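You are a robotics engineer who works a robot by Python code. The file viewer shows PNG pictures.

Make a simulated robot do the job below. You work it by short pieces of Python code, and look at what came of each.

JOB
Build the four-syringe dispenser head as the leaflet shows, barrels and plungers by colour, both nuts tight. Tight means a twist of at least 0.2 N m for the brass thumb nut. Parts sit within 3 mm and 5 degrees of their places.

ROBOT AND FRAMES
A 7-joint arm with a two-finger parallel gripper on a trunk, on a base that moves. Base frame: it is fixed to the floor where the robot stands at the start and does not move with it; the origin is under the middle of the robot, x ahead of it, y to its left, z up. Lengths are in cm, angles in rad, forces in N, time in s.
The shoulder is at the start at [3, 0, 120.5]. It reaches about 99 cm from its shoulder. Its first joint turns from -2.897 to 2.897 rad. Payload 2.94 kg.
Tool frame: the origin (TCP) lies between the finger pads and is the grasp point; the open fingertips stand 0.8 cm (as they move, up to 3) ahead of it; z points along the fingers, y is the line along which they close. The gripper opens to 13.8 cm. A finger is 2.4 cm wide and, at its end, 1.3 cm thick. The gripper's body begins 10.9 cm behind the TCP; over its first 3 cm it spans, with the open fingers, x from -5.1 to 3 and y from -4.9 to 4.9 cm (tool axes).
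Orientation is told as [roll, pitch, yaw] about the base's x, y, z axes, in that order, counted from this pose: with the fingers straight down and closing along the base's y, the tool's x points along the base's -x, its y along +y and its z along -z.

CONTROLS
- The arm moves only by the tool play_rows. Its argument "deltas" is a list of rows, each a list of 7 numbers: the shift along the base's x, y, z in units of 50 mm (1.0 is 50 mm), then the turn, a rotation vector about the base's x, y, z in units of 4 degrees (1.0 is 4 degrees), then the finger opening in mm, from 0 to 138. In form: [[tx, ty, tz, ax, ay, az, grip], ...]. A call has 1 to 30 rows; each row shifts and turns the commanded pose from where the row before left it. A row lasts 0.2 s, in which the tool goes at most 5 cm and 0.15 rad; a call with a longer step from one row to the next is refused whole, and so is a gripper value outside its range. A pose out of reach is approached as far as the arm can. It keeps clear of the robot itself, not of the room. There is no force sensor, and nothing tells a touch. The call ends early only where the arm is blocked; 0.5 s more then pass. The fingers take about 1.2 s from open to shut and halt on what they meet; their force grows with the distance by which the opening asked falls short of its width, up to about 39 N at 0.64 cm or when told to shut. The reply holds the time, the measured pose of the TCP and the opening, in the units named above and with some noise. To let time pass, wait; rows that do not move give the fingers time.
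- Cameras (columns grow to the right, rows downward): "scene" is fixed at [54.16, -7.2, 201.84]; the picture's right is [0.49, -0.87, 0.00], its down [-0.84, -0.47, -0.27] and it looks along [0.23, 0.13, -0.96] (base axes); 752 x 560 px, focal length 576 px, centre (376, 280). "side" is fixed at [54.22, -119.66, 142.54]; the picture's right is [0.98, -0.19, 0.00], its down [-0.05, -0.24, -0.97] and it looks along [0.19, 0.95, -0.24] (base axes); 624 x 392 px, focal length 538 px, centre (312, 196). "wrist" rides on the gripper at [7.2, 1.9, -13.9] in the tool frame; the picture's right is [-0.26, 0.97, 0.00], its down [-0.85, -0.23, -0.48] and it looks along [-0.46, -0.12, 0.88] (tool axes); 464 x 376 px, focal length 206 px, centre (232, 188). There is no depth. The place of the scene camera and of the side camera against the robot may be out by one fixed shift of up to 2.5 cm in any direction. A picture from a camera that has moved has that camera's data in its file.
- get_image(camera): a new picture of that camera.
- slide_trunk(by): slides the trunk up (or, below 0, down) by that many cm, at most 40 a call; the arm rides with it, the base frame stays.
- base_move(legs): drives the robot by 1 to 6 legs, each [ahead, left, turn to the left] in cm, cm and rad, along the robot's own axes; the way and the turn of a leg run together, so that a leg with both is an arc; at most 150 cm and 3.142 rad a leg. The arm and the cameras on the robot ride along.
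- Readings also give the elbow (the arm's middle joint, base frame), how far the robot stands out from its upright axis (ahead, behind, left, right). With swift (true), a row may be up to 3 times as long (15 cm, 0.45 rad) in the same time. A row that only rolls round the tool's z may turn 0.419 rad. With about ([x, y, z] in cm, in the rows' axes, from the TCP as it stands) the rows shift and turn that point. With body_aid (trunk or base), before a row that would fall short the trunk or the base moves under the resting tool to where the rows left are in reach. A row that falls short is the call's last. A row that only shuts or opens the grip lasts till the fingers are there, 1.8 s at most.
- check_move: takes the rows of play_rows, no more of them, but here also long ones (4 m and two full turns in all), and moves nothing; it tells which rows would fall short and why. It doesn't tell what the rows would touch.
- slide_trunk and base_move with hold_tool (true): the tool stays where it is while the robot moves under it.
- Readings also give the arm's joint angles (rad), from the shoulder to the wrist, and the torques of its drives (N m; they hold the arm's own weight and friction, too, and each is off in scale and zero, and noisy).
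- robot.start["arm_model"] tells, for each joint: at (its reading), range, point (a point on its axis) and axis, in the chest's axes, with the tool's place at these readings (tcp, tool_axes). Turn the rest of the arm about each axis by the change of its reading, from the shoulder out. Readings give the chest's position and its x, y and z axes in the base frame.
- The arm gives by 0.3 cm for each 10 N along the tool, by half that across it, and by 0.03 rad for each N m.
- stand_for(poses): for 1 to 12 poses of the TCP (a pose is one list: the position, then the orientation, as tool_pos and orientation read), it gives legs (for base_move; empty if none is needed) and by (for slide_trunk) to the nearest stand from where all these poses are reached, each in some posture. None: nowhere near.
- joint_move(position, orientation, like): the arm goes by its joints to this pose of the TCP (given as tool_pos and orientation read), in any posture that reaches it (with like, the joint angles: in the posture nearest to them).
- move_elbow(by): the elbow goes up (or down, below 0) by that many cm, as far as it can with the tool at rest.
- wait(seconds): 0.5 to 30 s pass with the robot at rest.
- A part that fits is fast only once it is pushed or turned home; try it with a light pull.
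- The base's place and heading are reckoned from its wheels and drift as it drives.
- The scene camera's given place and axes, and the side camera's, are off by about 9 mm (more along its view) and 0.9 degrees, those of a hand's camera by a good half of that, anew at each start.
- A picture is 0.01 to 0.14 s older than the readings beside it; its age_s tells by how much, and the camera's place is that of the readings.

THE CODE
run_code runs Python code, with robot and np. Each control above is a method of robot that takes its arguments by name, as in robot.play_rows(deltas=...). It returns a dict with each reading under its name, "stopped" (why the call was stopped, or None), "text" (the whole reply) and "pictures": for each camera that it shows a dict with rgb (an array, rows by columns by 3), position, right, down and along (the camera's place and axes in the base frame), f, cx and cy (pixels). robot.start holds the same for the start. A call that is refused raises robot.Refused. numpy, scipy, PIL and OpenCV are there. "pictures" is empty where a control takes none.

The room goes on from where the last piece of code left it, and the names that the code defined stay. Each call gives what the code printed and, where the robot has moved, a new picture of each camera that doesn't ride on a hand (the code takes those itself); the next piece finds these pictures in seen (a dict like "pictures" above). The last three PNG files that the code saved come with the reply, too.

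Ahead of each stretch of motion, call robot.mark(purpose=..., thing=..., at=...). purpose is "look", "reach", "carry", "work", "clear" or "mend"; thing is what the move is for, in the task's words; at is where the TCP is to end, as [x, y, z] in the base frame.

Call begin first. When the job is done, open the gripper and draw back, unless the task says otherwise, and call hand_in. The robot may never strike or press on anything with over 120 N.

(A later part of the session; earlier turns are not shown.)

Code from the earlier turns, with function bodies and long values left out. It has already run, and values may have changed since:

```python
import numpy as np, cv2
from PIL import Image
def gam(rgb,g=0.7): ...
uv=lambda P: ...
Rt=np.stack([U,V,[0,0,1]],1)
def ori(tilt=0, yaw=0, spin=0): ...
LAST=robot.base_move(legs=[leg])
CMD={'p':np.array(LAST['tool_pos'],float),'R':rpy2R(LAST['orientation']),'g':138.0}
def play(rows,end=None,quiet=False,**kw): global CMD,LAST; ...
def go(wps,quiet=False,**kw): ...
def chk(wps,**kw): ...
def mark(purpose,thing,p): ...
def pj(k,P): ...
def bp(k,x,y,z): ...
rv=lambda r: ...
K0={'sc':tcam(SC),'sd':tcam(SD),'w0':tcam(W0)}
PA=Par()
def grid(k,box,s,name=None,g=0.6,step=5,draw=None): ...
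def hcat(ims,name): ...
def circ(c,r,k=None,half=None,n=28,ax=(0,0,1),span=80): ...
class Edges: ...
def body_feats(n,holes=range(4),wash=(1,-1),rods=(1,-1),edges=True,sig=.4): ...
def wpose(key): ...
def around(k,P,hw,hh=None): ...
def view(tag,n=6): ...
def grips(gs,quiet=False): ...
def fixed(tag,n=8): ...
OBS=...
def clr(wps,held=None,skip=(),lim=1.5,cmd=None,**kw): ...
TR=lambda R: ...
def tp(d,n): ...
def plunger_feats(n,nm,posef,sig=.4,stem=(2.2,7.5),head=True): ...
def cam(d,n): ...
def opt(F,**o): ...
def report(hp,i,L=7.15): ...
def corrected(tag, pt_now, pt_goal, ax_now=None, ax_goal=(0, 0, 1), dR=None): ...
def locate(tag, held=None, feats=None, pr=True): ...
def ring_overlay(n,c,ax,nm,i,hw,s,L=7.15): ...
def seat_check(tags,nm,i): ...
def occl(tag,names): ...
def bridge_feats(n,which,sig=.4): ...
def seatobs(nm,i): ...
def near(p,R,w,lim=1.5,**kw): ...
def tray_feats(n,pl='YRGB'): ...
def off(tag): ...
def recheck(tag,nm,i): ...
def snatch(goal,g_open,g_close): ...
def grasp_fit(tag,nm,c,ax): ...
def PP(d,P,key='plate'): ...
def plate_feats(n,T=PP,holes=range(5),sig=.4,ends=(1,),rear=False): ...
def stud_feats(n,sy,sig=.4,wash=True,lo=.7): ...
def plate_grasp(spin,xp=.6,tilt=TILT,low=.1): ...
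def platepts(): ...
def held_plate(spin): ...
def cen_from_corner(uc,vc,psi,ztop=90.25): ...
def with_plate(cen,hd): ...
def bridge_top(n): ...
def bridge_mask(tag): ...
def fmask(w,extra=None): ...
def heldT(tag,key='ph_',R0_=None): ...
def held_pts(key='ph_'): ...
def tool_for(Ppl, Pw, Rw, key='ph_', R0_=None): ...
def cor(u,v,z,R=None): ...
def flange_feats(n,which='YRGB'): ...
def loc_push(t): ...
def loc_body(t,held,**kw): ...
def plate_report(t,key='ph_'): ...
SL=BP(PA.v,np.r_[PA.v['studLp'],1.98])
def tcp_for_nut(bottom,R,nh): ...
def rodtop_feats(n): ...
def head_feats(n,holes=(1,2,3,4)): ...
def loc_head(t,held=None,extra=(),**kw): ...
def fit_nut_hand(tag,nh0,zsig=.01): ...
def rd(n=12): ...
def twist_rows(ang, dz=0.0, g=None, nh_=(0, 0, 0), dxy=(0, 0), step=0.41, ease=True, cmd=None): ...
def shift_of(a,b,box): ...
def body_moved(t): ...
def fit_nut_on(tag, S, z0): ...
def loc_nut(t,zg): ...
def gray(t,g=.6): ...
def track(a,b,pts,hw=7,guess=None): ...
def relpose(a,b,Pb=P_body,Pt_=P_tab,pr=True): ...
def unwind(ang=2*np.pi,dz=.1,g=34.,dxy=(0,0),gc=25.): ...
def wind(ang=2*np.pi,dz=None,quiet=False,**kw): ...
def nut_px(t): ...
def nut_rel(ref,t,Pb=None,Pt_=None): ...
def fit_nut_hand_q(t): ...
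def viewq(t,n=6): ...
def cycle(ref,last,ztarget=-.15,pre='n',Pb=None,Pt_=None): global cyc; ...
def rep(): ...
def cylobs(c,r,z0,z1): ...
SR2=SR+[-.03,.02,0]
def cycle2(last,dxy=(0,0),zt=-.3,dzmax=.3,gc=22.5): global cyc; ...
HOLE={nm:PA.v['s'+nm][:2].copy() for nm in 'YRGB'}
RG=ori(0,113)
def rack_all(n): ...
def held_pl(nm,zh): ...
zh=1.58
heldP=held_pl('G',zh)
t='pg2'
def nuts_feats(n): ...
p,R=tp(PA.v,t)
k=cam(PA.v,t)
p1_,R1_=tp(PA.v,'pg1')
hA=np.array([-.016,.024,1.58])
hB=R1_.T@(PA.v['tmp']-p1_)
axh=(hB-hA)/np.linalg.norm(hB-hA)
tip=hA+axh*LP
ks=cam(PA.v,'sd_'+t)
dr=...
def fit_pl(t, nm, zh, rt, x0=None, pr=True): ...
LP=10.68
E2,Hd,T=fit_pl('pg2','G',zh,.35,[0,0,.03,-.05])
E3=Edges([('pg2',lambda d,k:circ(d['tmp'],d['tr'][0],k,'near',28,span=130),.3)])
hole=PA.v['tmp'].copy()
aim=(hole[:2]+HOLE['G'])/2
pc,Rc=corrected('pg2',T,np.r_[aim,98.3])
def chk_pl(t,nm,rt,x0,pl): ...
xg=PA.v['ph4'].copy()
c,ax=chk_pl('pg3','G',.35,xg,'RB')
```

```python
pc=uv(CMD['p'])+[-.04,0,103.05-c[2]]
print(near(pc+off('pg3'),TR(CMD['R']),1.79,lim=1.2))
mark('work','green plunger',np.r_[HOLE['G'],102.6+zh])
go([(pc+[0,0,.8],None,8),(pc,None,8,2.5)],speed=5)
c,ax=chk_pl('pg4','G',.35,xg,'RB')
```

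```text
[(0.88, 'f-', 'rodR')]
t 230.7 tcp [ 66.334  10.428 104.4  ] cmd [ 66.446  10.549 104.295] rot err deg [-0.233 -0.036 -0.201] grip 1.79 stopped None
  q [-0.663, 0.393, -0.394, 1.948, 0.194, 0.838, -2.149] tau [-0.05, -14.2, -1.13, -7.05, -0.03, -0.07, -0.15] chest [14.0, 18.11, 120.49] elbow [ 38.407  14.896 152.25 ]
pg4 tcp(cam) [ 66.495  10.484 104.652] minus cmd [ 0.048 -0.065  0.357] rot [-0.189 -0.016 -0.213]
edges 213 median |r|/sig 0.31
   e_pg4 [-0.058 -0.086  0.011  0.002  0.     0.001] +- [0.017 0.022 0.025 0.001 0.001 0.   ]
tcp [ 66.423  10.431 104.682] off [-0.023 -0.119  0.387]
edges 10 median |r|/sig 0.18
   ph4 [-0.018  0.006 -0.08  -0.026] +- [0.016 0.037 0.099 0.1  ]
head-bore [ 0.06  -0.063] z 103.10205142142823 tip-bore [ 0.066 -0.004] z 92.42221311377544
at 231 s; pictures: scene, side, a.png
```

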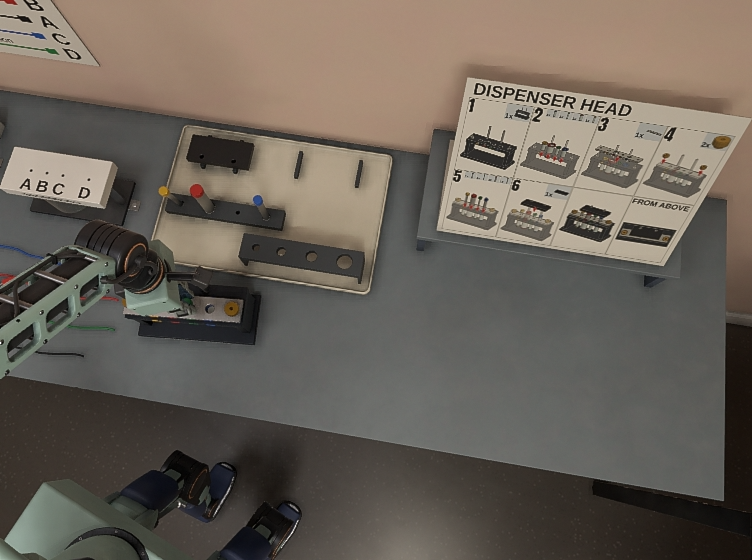

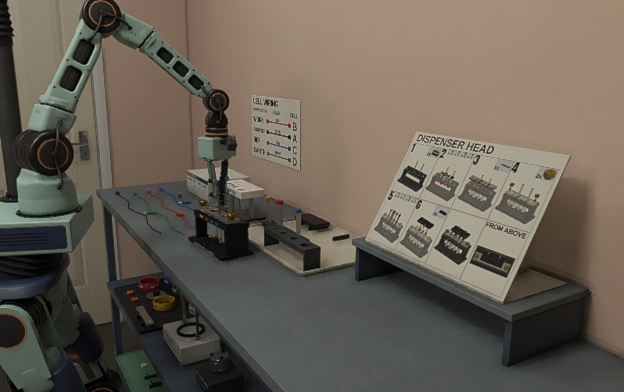

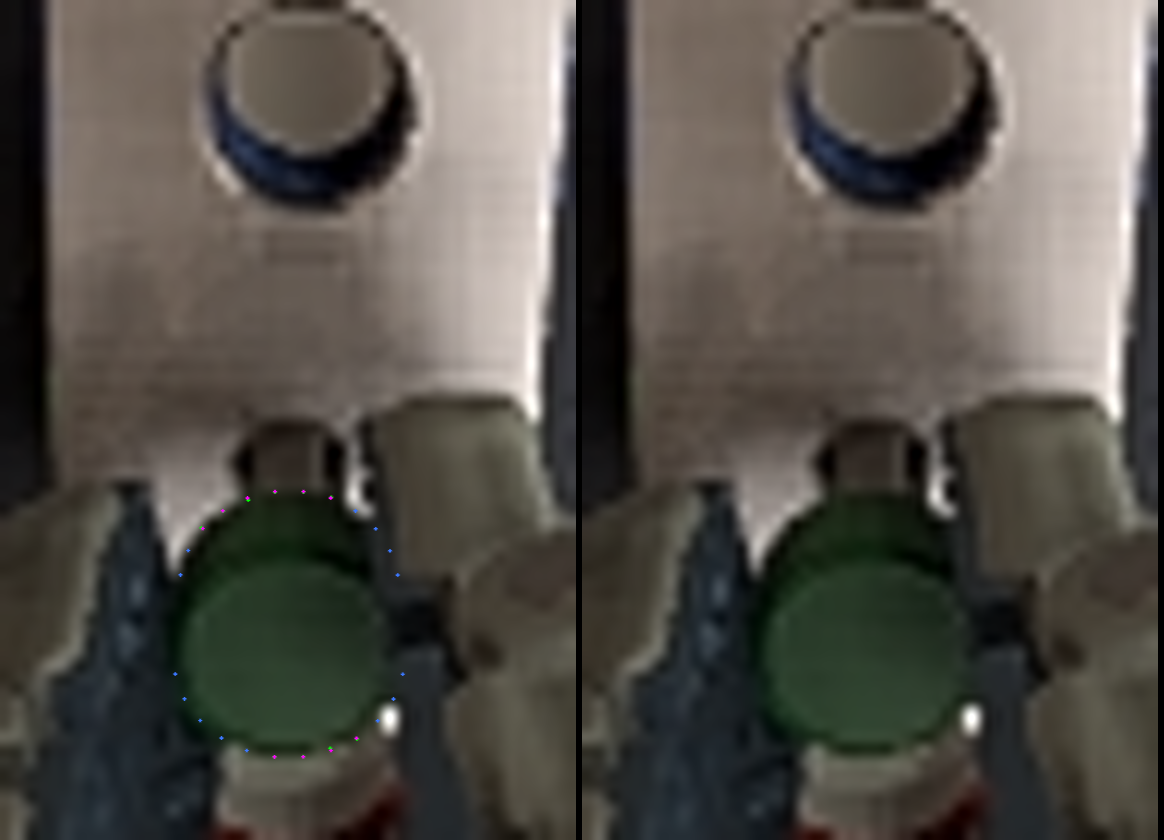

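```python
def press(step,n,lim=2.5,ref=None):
    t2=LAST['joint torques'][1] if ref is None else ref
    for i in range(n):
        go([(uv(CMD['p'])+[0,0,-step],None,None)],speed=2,quiet=True)
        tau=LAST['joint torques']; print('z',round(uv(np.array(LAST['tool_pos']))[2],2),'cmd',round(uv(CMD['p'])[2],2),'tau',tau)
        if tau[1]-t2>lim: return True
    return False
print(press(.5,3))
c,ax=chk_pl('pg5','G',.35,xg,'RB')
```

```text
z 103.92 cmd 103.8 tau [0.51, -12.38, -0.99, -6.19, 0.06, -0.11, -0.25]
z 103.91 cmd 103.3 tau [0.27, -8.29, -0.23, -3.87, -0.06, -0.16, -0.14]
True
pg5 tcp(cam) [ 66.463  10.45  104.257] minus cmd [ 0.017 -0.099  0.962] rot [-0.118 -0.267 -0.218]
edges 206 median |r|/sig 0.32
   e_pg5 [-0.072 -0.05  -0.028  0.002  0.     0.001] +- [0.017 0.022 0.025 0.001 0.001 0.   ]
tcp [ 66.382  10.432 104.247] off [-0.064 -0.118  0.952]
edges 10 median |r|/sig 0.21
   ph4 [-0.018 -0.019 -0.073 -0.029] +- [0.016 0.037 0.099 0.1  ]
head-bore [ 0.049 -0.051] z 102.66711242126806 tip-bore [0.084 0.005] z 91.98731440415332
at 233 s; pictures: scene, side, a.png
```

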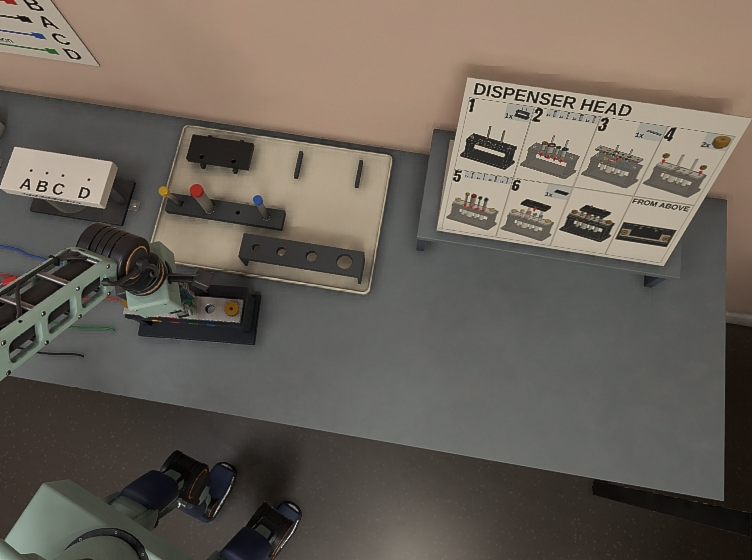

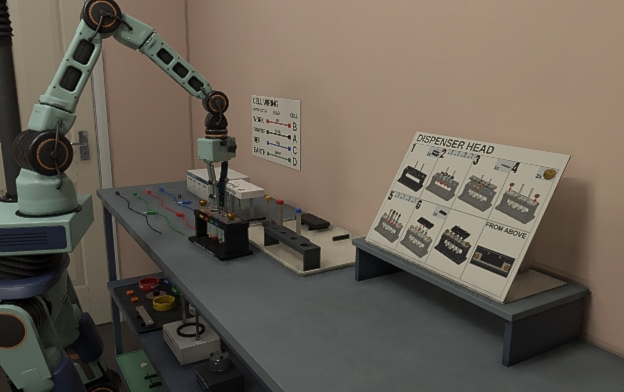

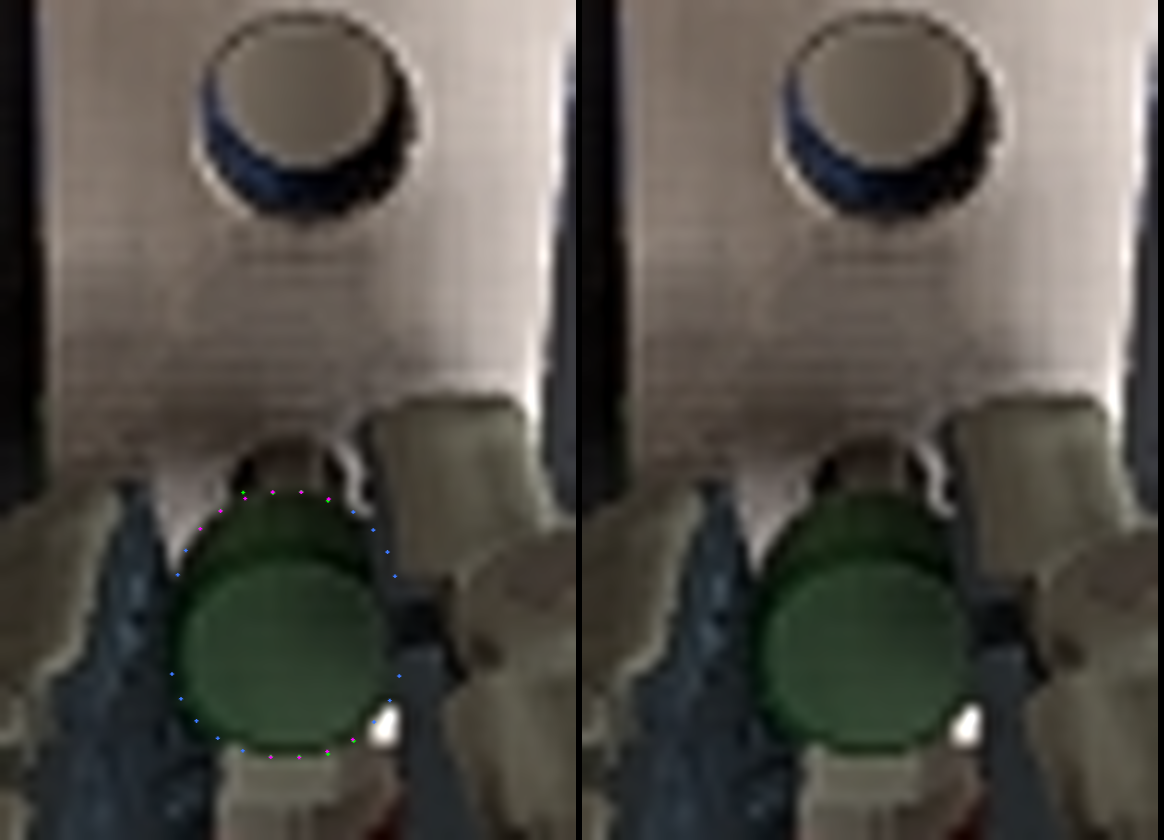

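```python
ZH=102.67
OBS['plG']=cylobs(HOLE['G'],.9,99.4,ZH)
old=PA.v['plY'].copy(); PA.add('plY',old.copy(),[.2,.2,.1,.03,.03])
F=[]
for t in('pg0','pg1','pg2','pg3','pg4','m2'): F+=opt(plunger_feats(t,'Y',wpose('plY')),mask=K0[t]['mask'])
EY=Edges(F); EY.fit(PA,['plY'],rngs=(2,1.3,1)); print(old,PA.v['plY'])
cY,aY=wpose('plY')(PA.v); print('foot',cY-aY*LP)
hcat([EY.draw(PA.v,t,around(cam(PA.v,t),cY-aY*4,24),8) for t in('pg1','pg2','pg4')],'a.png')
RY=Rt@rv(np.cross([0,0,1],aY))@TR(RG)
print(TR(RY)[:,2],aY)
```

```text
edges 228 median |r|/sig 0.37
   plY [87.613 21.648 99.52  -0.122  0.017] +- [0.012 0.018 0.015 0.004 0.006]
[87.645 21.619 99.499 -0.119  0.015] [87.613 21.648 99.52  -0.122  0.017]
foot [88.909 21.469 88.921]
[ 0.121 -0.017 -0.993] [-0.121  0.017  0.992]
at 233 s; pictures: a.png
```

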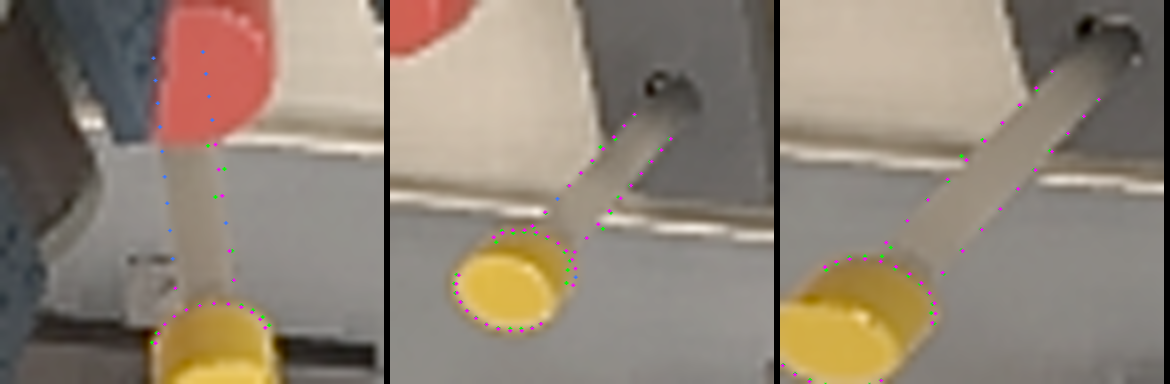

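```python
p0=uv(CMD['p']); oo=np.array([-.09,-.12,.35])
hov=cY+aY*(1.7+2.88)-oo
e=dict(CMD); e['g']=24.; e['p']=CMD['p']+[0,0,.55]
W=[(p0+[0,0,3.2],None,24),(p0+[.3,.2,5.2],RG,24),((73,14,109.),RG,30),((84,20.4,106.6),RY,30),(hov,RY,30,9)]
clr(W,lim=1.2,cmd=e); chk(W)
mark('clear','green plunger',p0+[0,0,5.5])
play([[0,0,.06,0,0,0,8],[0,0,.05,0,0,0,24],[0,0,0,0,0,0,24]],e,quiet=True); rep()
mark('reach','yellow plunger',cY+aY*1.6)
go(W,speed=15)
t='py0'; view(t); fixed(t)
E=locate(t,feats=tray_feats(t,'RB')+bridge_top(t)+body_feats(t,holes=(),wash=()))
p,R=tp(PA.v,t); print(p,off(t))
PA.add('tmp5',PA.v['plY'].copy(),[.2,.2,.03,.01,.01])
E2=Edges(opt(plunger_feats(t,'Y',wpose('tmp5')),mask=K0[t]['mask'])); E2.fit(PA,['tmp5'],rngs=(2,1.3,1))
c,ax=wpose('tmp5')(PA.v); print('head top in tool',R.T@(c-p),'axis',R.T@ax)
Image.fromarray(cv2.resize(gam(K0[t]['rgb'],.6),None,fx=2.5,fy=2.5,interpolation=cv2.INTER_CUBIC)).save('a.png')
E2.draw(PA.v,t,(205,130,255,200),14,'b.png');
```

```text
13 rows; near: [((0.2, 'f+', 0), 'plG'), ((0.93, 'f-', 0), 'rodR')]
13 every row is in reach
t 233.4 tau [-0.33, -14.79, -1.38, -6.96, -0.1, -0.02, -0.08] q7 -2.15 yaw err -0.2 grip 2.44 tcp [ 66.266  10.474 103.88 ]
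t 236.6 tcp [ 87.009  21.842 103.86 ] cmd [ 87.147  21.845 103.716] rot err deg [-0.01   0.136 -0.134] grip 3.03 stopped None
  q [-0.698, 0.869, -0.326, 1.136, 0.244, 1.058, -1.929] tau [-0.35, -22.65, -2.12, -8.29, -0.14, -0.37, -0.11] chest [13.95, 17.9, 120.38] elbow [ 50.406  20.082 141.07 ]
py0 tcp(cam) [ 87.185  21.813 104.14 ] minus cmd [ 0.038 -0.032  0.424] rot [ 0.089  0.052 -0.123]
edges 102 median |r|/sig 0.43
   e_py0 [ 0.002 -0.09  -0.055  0.001 -0.     0.002] +- [0.033 0.033 0.018 0.001 0.001 0.001]
[ 87.167  21.741 104.094] [ 0.02  -0.104  0.378]
edges 44 median |r|/sig 0.69
   tmp5 [87.595 21.617 99.53  -0.123  0.021] +- [0.015 0.019 0.03  0.004 0.01 ]
head top in tool [0.007 0.138 4.583] axis [-0.007 -0.001 -1.   ]
at 237 s; pictures: scene, side, a.png, b.png
```

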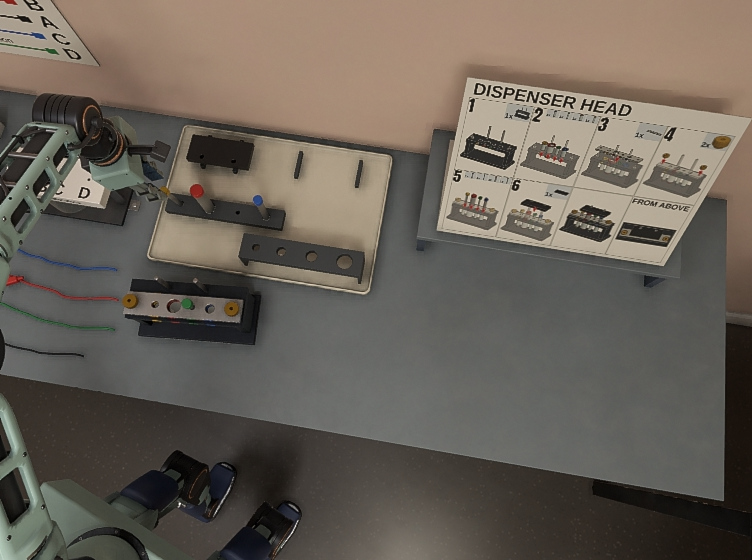

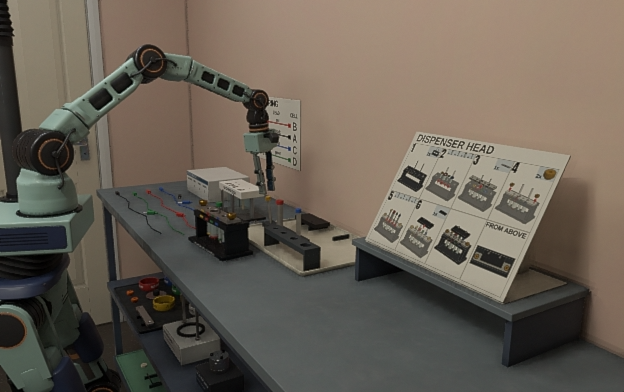

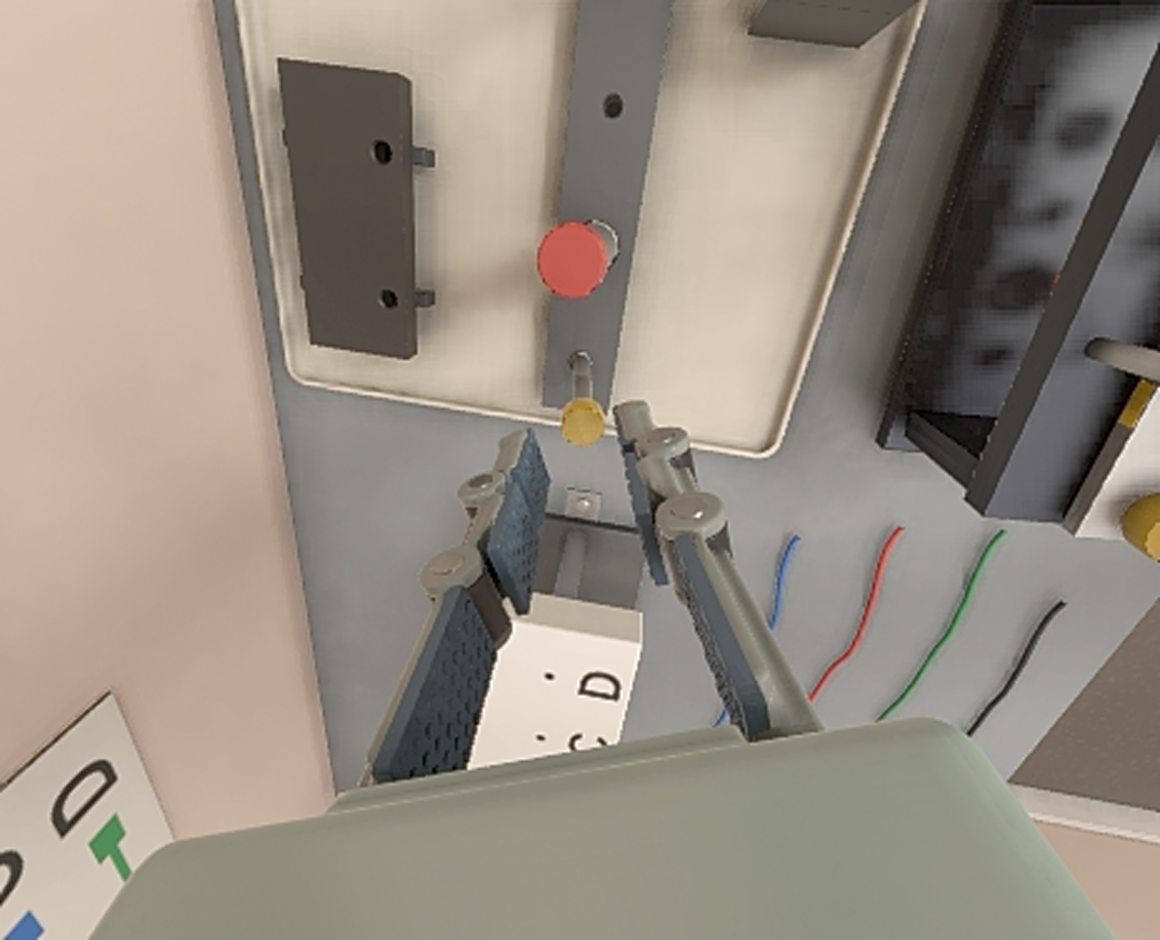

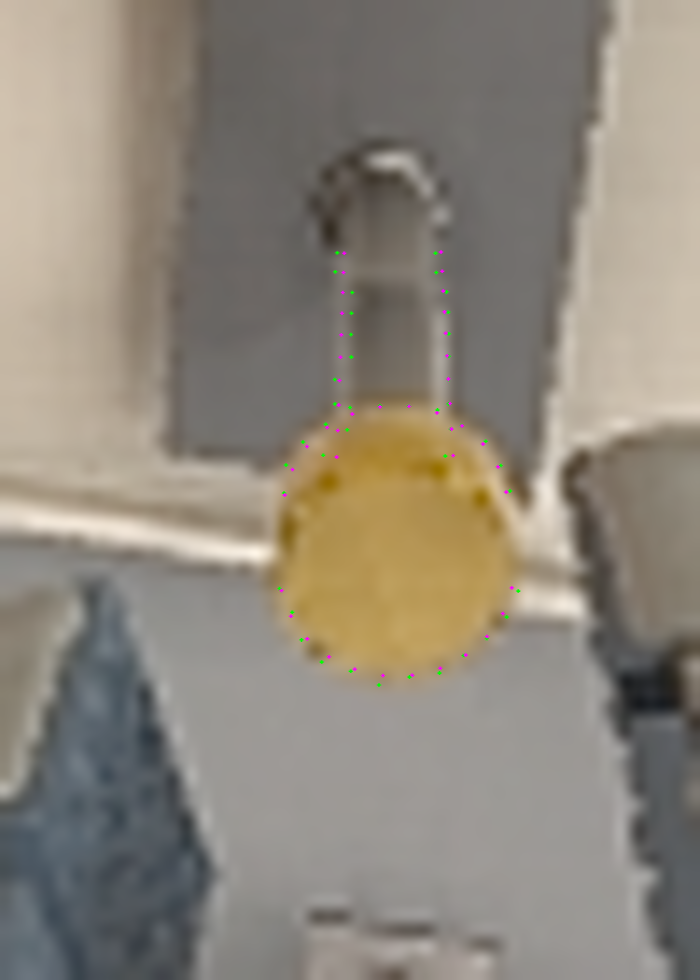

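```python
def grasp_pl(nm,t0,c,R_,t1,pl,g0=30,gc=8):
    global zh,heldP
    p,R=tp(PA.v,t0); pc=uv(CMD['p'])+(c-p)-R@[0,0,1.6]
    go([(pc,R_,g0)],speed=7,quiet=True); grips([gc],quiet=True); rep()
    view(t1); locate(t1,feats=tray_feats(t1,pl)+bridge_top(t1)+body_feats(t1,holes=(),wash=()))
    p,R=tp(PA.v,t1); print(p,off(t1))
    PA.add('tmp5',PA.v['pl'+nm].copy(),[.2,.2,.03,.02,.02])
    E2=Edges(opt(plunger_feats(t1,nm,wpose('tmp5'),stem=(3,8.5)),mask=K0[t1]['mask'])); E2.fit(PA,['tmp5'],rngs=(2,1.3,1))
    c,ax=wpose('tmp5')(PA.v); h=R.T@(c-p); print('head top in tool',h,'axis',R.T@ax); zh=float(h[2]); heldP=held_pl(nm,zh)
    return h,R.T@ax
h,axh=grasp_pl('Y','py0',c,RY,'py1','R')
ok=abs(LAST['gripper_width']-1.78)<.15 and np.abs(h[:2]).max()<.2
if ok:
    p0=uv(CMD['p']); oo=np.array([-.07,-.11,.36])
    tgt=np.r_[HOLE['Y'],99.4+1.3+LP+zh]-oo
    W=[(p0+aY*2.4,None,8,8),((85,21.7,108),RY,8),((77,20.3,113.6),RG,8),((69.5,18.6,113.6),RG,8),(tgt+[0,0,.4],RG,8,9),(tgt,RG,8,5)]
    clr(W,held=heldP,skip=('plY',),lim=1.6); chk(W)
    mark('carry','yellow plunger',np.r_[HOLE['Y'],ZH+zh])
    go(W,speed=15)
    t='py2'; view(t); fixed(t)
    Image.fromarray(cv2.resize(gam(K0[t]['rgb'],.7),None,fx=2.5,fy=2.5,interpolation=cv2.INTER_CUBIC)).save('a.png')
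```

```text
t 238.8 tau [0.17, -22.49, -1.96, -8.4, -0.09, -0.14, -0.14] q7 -1.932 yaw err -0.18 grip 1.81 tcp [ 87.25   21.744 100.83 ]
py1 tcp(cam) [ 87.419  21.681 101.104] minus cmd [ 0.037 -0.062  0.363] rot [ 0.042  0.088 -0.116]
edges 95 median |r|/sig 0.54
   e_py1 [-0.124 -0.044  0.022  0.002 -0.002  0.003] +- [0.029 0.03  0.019 0.002 0.001 0.001]
[ 87.303  21.663 101.14 ] [-0.08 -0.08  0.4 ]
edges 31 median |r|/sig 0.5
   tmp5 [87.547 21.59  99.52  -0.126  0.014] +- [0.025 0.024 0.03  0.005 0.018]
head top in tool [ 0.064 -0.022  1.639] axis [-0.     0.003 -1.   ]
14 rows; near: [((-1.2, 'held', 0), 'prack'), ((-0.23, 'held', 0), 'floor'), ((0.94, 'held', 13), 'plate')]
14 every row is in reach
t 242.0 tcp [ 65.569  17.327 112.62 ] cmd [ 65.814  17.369 112.659] rot err deg [-0.24   0.272 -0.029] grip 1.81 stopped None
  q [-0.822, 0.265, -0.387, 1.852, 0.112, 1.052, -1.927] tau [0.79, -13.2, -1.06, -8.09, 0.01, -0.13, -0.19] chest [14.05, 18.01, 120.56] elbow [ 33.957  15.739 154.7  ]
py2 tcp(cam) [ 65.903  17.445 112.967] minus cmd [0.09  0.076 0.308] rot [-0.025  0.238 -0.068]
at 242 s; pictures: scene, side, a.png
```

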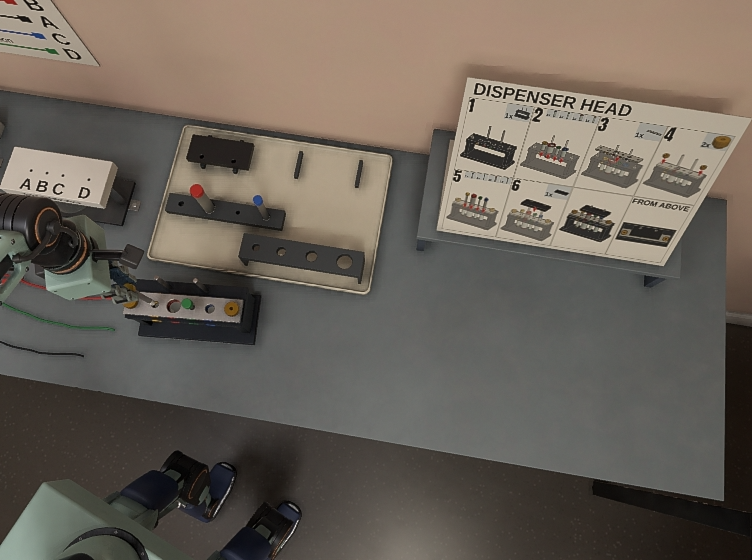

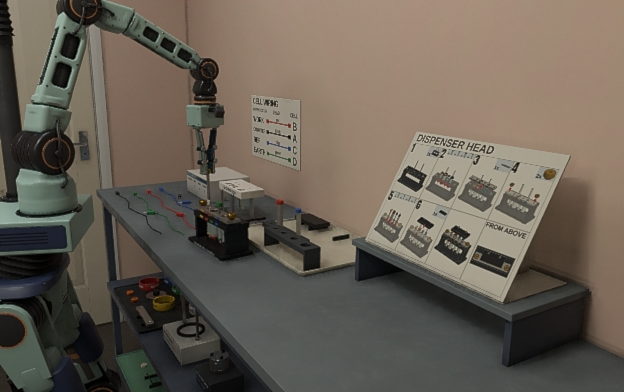

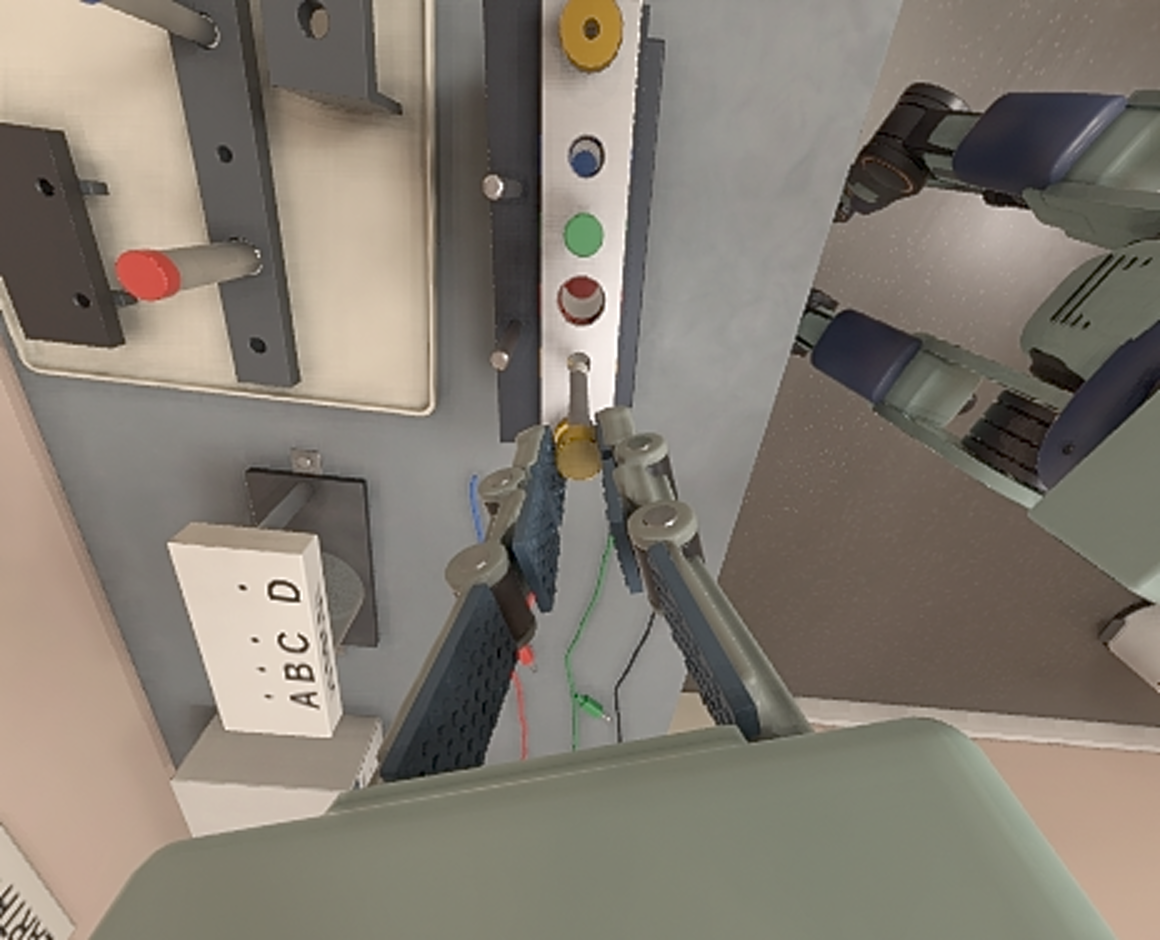

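```python
def aim_pl(t,nm,rt,rh,h,pl,holes):
    E=locate(t,heldP,feats=tray_feats(t,pl)+bridge_top(t)+body_feats(t,holes=(),wash=())+plate_feats(t,holes=holes,ends=(1,-1),rear=False))
    p,R=tp(PA.v,t); print(p,off(t)); k=cam(PA.v,t)
    E2,Hd,T=fit_pl(t,nm,zh,rt,[h[0],h[1],h[0],h[1]])
    PA.add('tmp',np.r_[HOLE[nm],99.4],[.2,.2,.01]); PA.add('tr',[rh],[.04])
    E3=Edges([(t,lambda d,k:circ(d['tmp'],d['tr'][0],k,'near',28,span=110),.3)]); E3.fit(PA,['tmp','tr'],rngs=(1.5,1,.8))
    hole=PA.v['tmp'].copy(); print('head-bore',Hd[:2]-HOLE[nm],'tip',T,'tip-hole',T-hole,'tip-bore',T[:2]-HOLE[nm])
    box=(214,128,250,200)
    hcat([E2.draw(PA.v,t,box,13,g=1),E3.draw(PA.v,t,box,13,g=1),grid(k,box,13,g=1)],'a.png')
    ks=cam(PA.v,'sd_'+t); dr=[(pj(ks,circ(T,rt,n=8)),(255,0,0)),(pj(ks,circ(np.r_[HOLE[nm],99.4],rh,n=8)),(0,200,0)),(pj(ks,circ(Hd,.87,n=10)),(255,0,0))]
    b=around(ks,T+[0,0,4],15,28); hcat([grid(ks,b,14,draw=dr),grid(ks,b,14)],'b.png')
    return Hd,T,hole
Hd,T,hole=aim_pl('py2','Y',.51,.66,h,'R',(2,4))
```

```text
edges 234 median |r|/sig 0.41
   e_py2 [-0.128 -0.101  0.045 -0.001  0.001  0.   ] +- [0.031 0.036 0.034 0.001 0.001 0.001]
[ 65.76   17.324 113.002] [-0.053 -0.045  0.343]
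edges 36 median |r|/sig 0.38
   ph4 [ 0.057 -0.004 -0.005 -0.091] +- [0.014 0.025 0.022 0.023]
edges 14 median |r|/sig 0.25
   tmp [65.787 17.294 99.4  ] +- [0.015 0.026 0.01 ]
   tr [0.662] +- [0.016]
head-bore [0.034 0.011] tip [ 65.78   17.343 100.684] tip-hole [-0.008  0.048  1.284] tip-bore [0.036 0.084]
at 242 s; pictures: a.png, b.png
```

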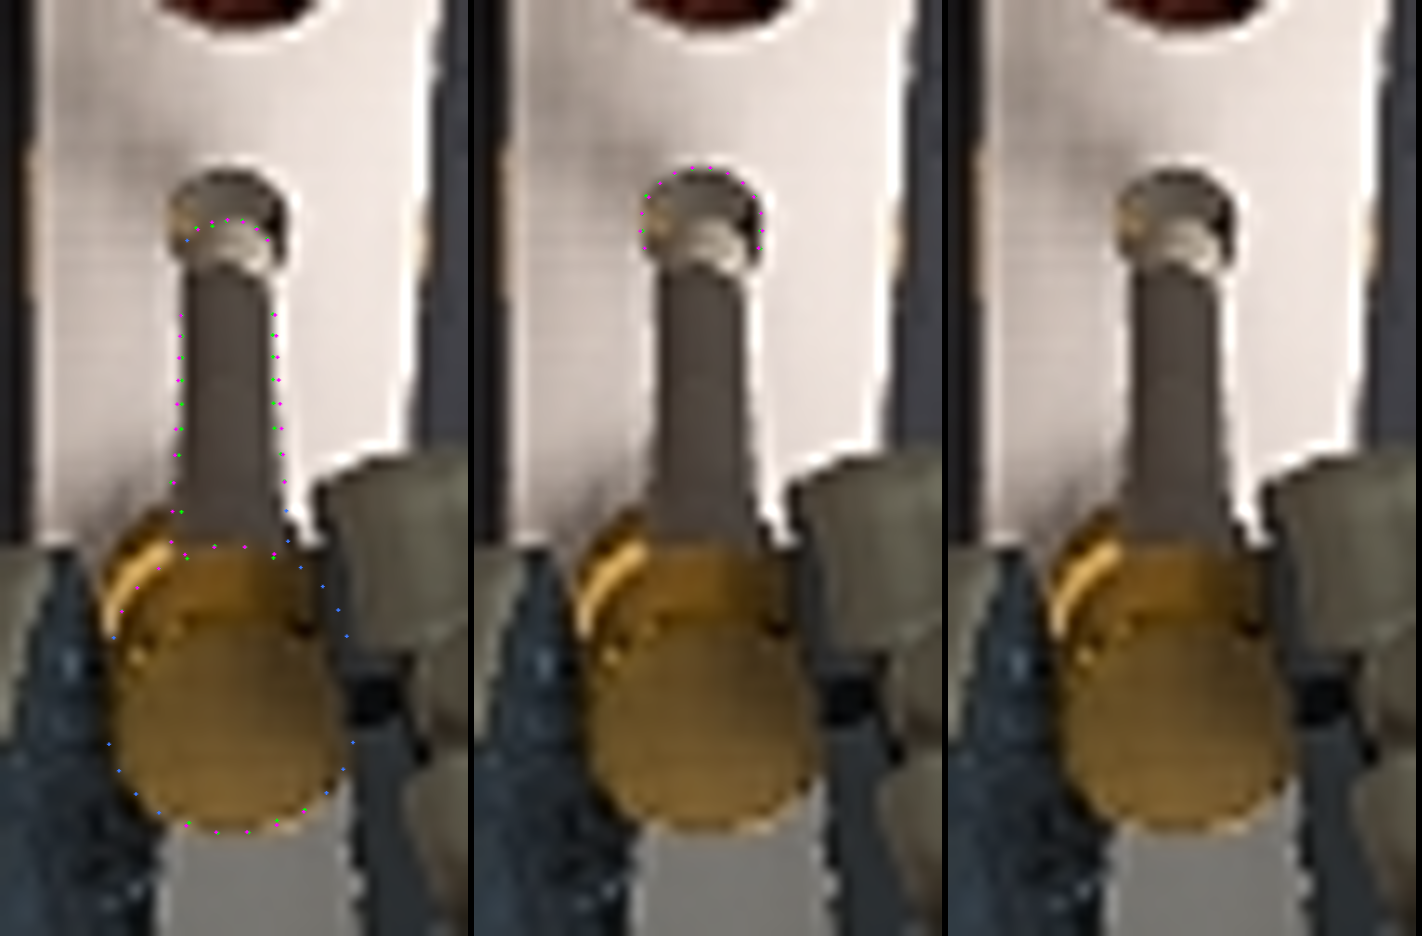

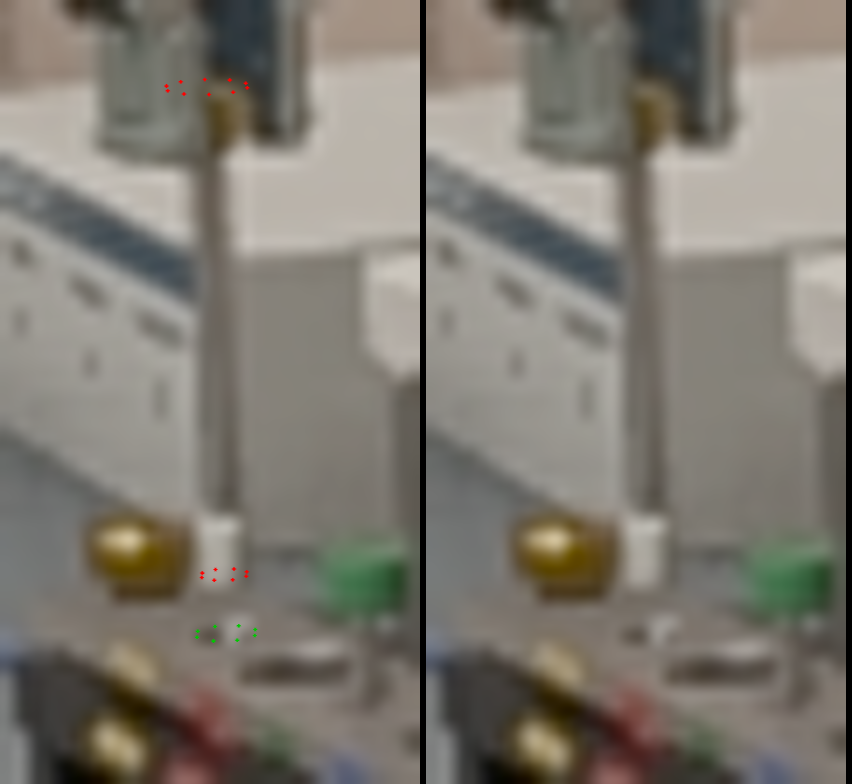

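```python
def insert_pl(nm,t2,T,hole,rt,pl,tag):
    aim=(hole[:2]+HOLE[nm])/2; o0=off(t2); x0=PA.v['ph4'].copy(); tau0=LAST['joint torques'][1]
    pc,Rc=corrected(t2,T,np.r_[aim,98.2])
    go([(pc+[0,0,1.7],Rc,None),(pc,Rc,None)],speed=3.5)
    c,ax=chk_pl(tag+'3',nm,rt,x0,pl); o1=off(tag+'3')
    if o1[2]-o0[2]>.2 or LAST['joint torques'][1]-tau0>2 or np.abs(PA.v['ph4'][:2]-x0[:2]).max()>.1: print('blocked?'); return False
    dxy=np.clip((aim-c[:2])*.7,-.06,.06)
    pc=uv(CMD['p'])+np.r_[dxy,ZH-.3-c[2]]
    print(near(pc+o1+[0,0,.3],TR(CMD['R']),LAST['gripper_width'],lim=1.2,skip=('pl'+nm,)))
    mark('work',{'Y':'yellow','R':'red','G':'green','B':'blue'}[nm]+' plunger',np.r_[HOLE[nm],ZH+zh])
    go([(pc+[0,0,.9],None,None),(pc,None,None,2.2)],speed=5)
    c,ax=chk_pl(tag+'4',nm,rt,x0,pl); return True
insert_pl('Y','py2',T,hole,.51,'R','py')
```

```text
t 243.5 tcp [ 65.575  17.314 110.31 ] cmd [ 65.799  17.303 110.175] rot err deg [-0.239  0.272 -0.144] grip 1.81 stopped None
  q [-0.81, 0.295, -0.377, 1.887, 0.126, 0.99, -1.939] tau [-0.14, -14.16, -0.75, -7.9, -0.03, -0.14, -0.16] chest [14.05, 18.0, 120.56] elbow [ 34.921  15.846 154.33 ]
py3 tcp(cam) [ 65.777  17.443 110.476] minus cmd [-0.022  0.14   0.3  ] rot [-0.203  0.302 -0.083]
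edges 191 median |r|/sig 0.33
   e_py3 [-0.063 -0.161  0.119  0.    -0.001 -0.   ] +- [0.028 0.032 0.035 0.001 0.001 0.001]
tcp [ 65.732  17.285 110.594] off [-0.067 -0.018  0.419]
edges 31 median |r|/sig 0.32
   ph4 [ 0.06   0.002 -0.018 -0.117] +- [0.015 0.026 0.094 0.04 ]
head-bore [ 0.003 -0.035] z 108.95551842747766 tip-bore [0.038 0.046] z 98.27588628588245
[(0.95, 'f-', 'rodL')]
t 245.6 tcp [ 65.702  17.342 104.1  ] cmd [ 65.812  17.34  103.59 ] rot err deg [-0.144 -0.248 -0.029] grip 1.81 stopped None
  q [-0.808, 0.393, -0.379, 1.96, 0.192, 0.819, -1.993] tau [0.49, -9.58, -0.48, -5.32, 0.05, -0.4, -0.22] chest [14.02, 18.07, 120.61] elbow [ 37.848  17.451 152.53 ]
py4 tcp(cam) [ 65.935  17.409 104.45 ] minus cmd [0.123 0.069 0.86 ] rot [-0.091 -0.272 -0.075]
edges 165 median |r|/sig 0.38
   e_py4 [-0.152 -0.118 -0.056  0.001  0.001  0.002] +- [0.018 0.021 0.029 0.001 0.001 0.001]
tcp [ 65.75   17.309 104.406] off [-0.062 -0.031  0.817]
edges 12 median |r|/sig 0.26
   ph4 [ 0.044 -0.014 -0.013 -0.095] +- [0.016 0.03  0.099 0.1  ]
head-bore [0.042 0.015] z 102.76769388543087 tip-bore [0.131 0.095] z 92.08836637303017
at 246 s; pictures: scene, side, a.png
```

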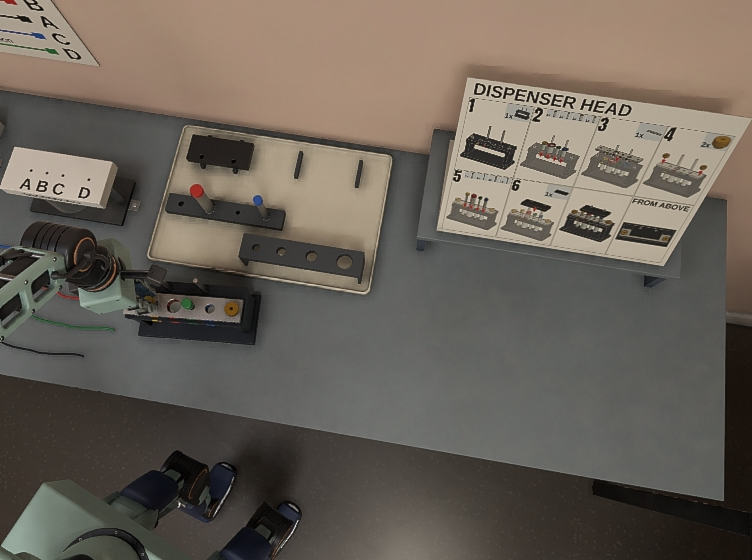

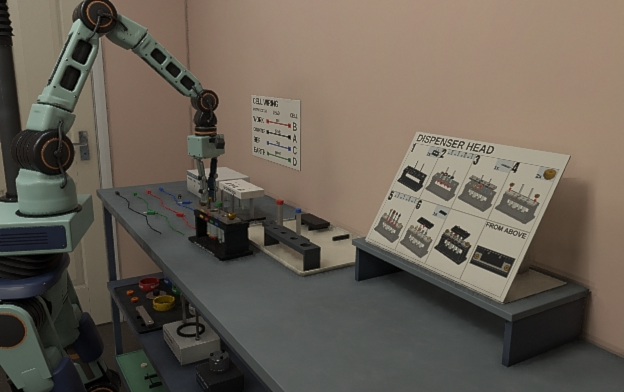

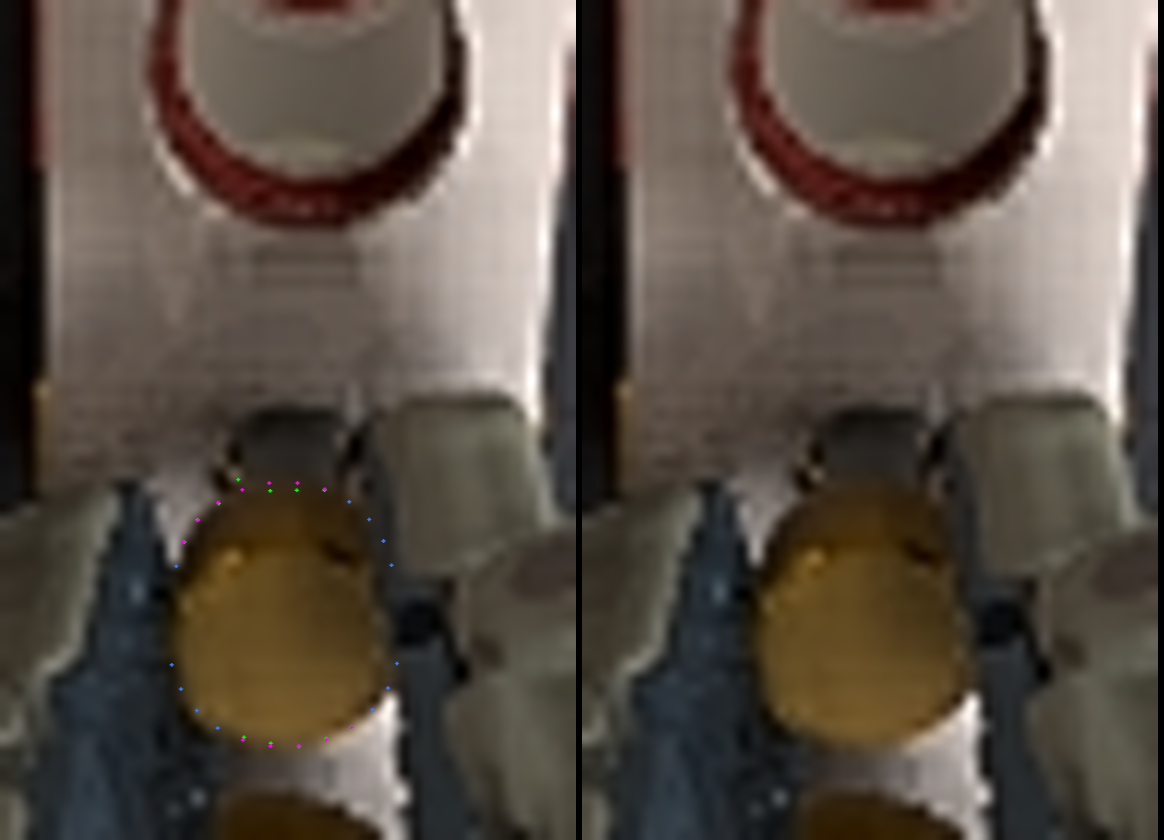

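```python
OBS['plY']=cylobs(HOLE['Y'],.9,99.4,ZH)
for nm,w in(('R',3.1),('B',2.4)):
    if nm=='B': OBS['tmpR']=cylobs(HOLE['R'],1.25,99.4,ZH)
    for yaw in(50,55,60,65,70,75,80):
        print(nm,yaw,near(np.r_[HOLE[nm],ZH+1.6],TR(ori(0,yaw)),w,lim=1.2))
del OBS['tmpR']
```

```text
R 50 [(0.28, 'f-', 'plG'), (0.31, 'f+', 'plY')]
R 55 [(0.49, 'f-', 'plG'), (0.5, 'f+', 'plY')]
R 60 [(0.67, 'f+', 'plY'), (0.68, 'f-', 'plG')]
R 65 [(0.83, 'f+', 'plY'), (0.84, 'f-', 'plG')]
R 70 [(0.97, 'f+', 'plY'), (0.98, 'f-', 'plG'), (1.18, 'f-', 'rodL')]
R 75 [(0.94, 'f-', 'rodL'), (1.12, 'f+', 'plY'), (1.12, 'f-', 'plG')]
R 80 [(0.69, 'f-', 'rodL')]
B 50 [(0.09, 'f+', 'plG'), (0.73, 'f-', 'nut2')]
B 55 [(0.28, 'f+', 'plG'), (0.92, 'f-', 'nut2')]
B 60 [(0.45, 'f+', 'plG'), (1.12, 'f-', 'nut2')]
B 65 [(0.6, 'f+', 'plG'), (1.16, 'f-', 'rodR')]
B 70 [(0.73, 'f+', 'plG'), (0.93, 'f-', 'rodR')]
B 75 [(0.7, 'f-', 'rodR'), (0.84, 'f+', 'plG')]
B 80 [(0.43, 'f-', 'rodR'), (0.95, 'f+', 'plG')]
at 246 s; pictures: none, as the robot has not moved
```

```python
RR=ori(0,72)
def hover_pl(nm,t,pl):
    E=locate(t,feats=tray_feats(t,pl)+bridge_top(t)+body_feats(t,holes=(),wash=()))
    p,R=tp(PA.v,t); print(p,off(t))
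    PA.add('tmp5',PA.v['pl'+nm].copy(),[.2,.2,.03,.01,.01])
    E2=Edges(opt(plunger_feats(t,nm,wpose('tmp5')),mask=K0[t]['mask'])); E2.fit(PA,['tmp5'],rngs=(2,1.3,1))
    c,ax=wpose('tmp5')(PA.v); print('head top in tool',R.T@(c-p),'axis',R.T@ax)
    Image.fromarray(cv2.resize(gam(K0[t]['rgb'],.6),None,fx=2.5,fy=2.5,interpolation=cv2.INTER_CUBIC)).save('a.png')
    E2.draw(PA.v,t,(205,130,255,200),14,'b.png'); return c,ax
p0=uv(CMD['p']); oo=np.array([-.06,-.1,.37]); cR=PA.v['plR'][:3]
hov=cR+[0,0,1.7+2.88]-oo
e=dict(CMD); e['g']=24.; e['p']=CMD['p']+[0,0,.4]
W=[(p0+[0,0,3.0],None,24),(p0+[.3,0,5.1],RG,24),((73,17,109.),ori(0,100),34),((85.5,15.7,106.5),ori(0,76),36),(hov,RR,36,9)]
clr(W,lim=1.2,cmd=e); chk(W)
mark('clear','yellow plunger',p0+[0,0,5.5])
play([[0,0,.05,0,0,0,8],[0,0,.03,0,0,0,24],[0,0,0,0,0,0,24]],e,quiet=True); rep()
mark('reach','red plunger',cR+[0,0,1.6])
go(W,speed=15)
t='pr0'; view(t); fixed(t)
c,ax=hover_pl('R',t,'RB')
```

```text
13 rows; near: [((0.21, 'f+', 0), 'plY'), ((0.95, 'f-', 0), 'rodL')]
13 every row is in reach
t 246.3 tau [0.27, -14.68, -1.28, -7.07, -0.1, -0.11, -0.11] q7 -1.993 yaw err 0.09 grip 2.4 tcp [ 65.735  17.373 103.88 ]
t 249.3 tcp [ 88.876  15.426 103.8  ] cmd [ 88.894  15.532 103.769] rot err deg [0.072 0.037 0.291] grip 3.62 stopped None
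  q [-0.579, 1.033, -0.426, 0.836, 0.374, 1.333, -1.349] tau [-0.05, -24.62, -2.29, -7.92, -0.01, -0.08, -0.17] chest [13.95, 17.95, 120.51] elbow [ 54.253  17.085 136.15 ]
pr0 tcp(cam) [ 88.934  15.522 104.139] minus cmd [ 0.04  -0.01   0.369] rot [0.015 0.132 0.306]
edges 152 median |r|/sig 0.54
   e_pr0 [-0.099 -0.116 -0.053  0.002 -0.001  0.001] +- [0.027 0.031 0.014 0.001 0.001 0.001]
[ 88.839  15.434 104.1  ] [-0.055 -0.098  0.331]
edges 44 median |r|/sig 0.46
   tmp5 [88.812 15.425 99.562  0.002  0.001] +- [0.016 0.018 0.029 0.006 0.008]
head top in tool [0.023 0.013 4.538] axis [-0.003  0.    -1.   ]
at 249 s; pictures: scene, side, a.png, b.png
```

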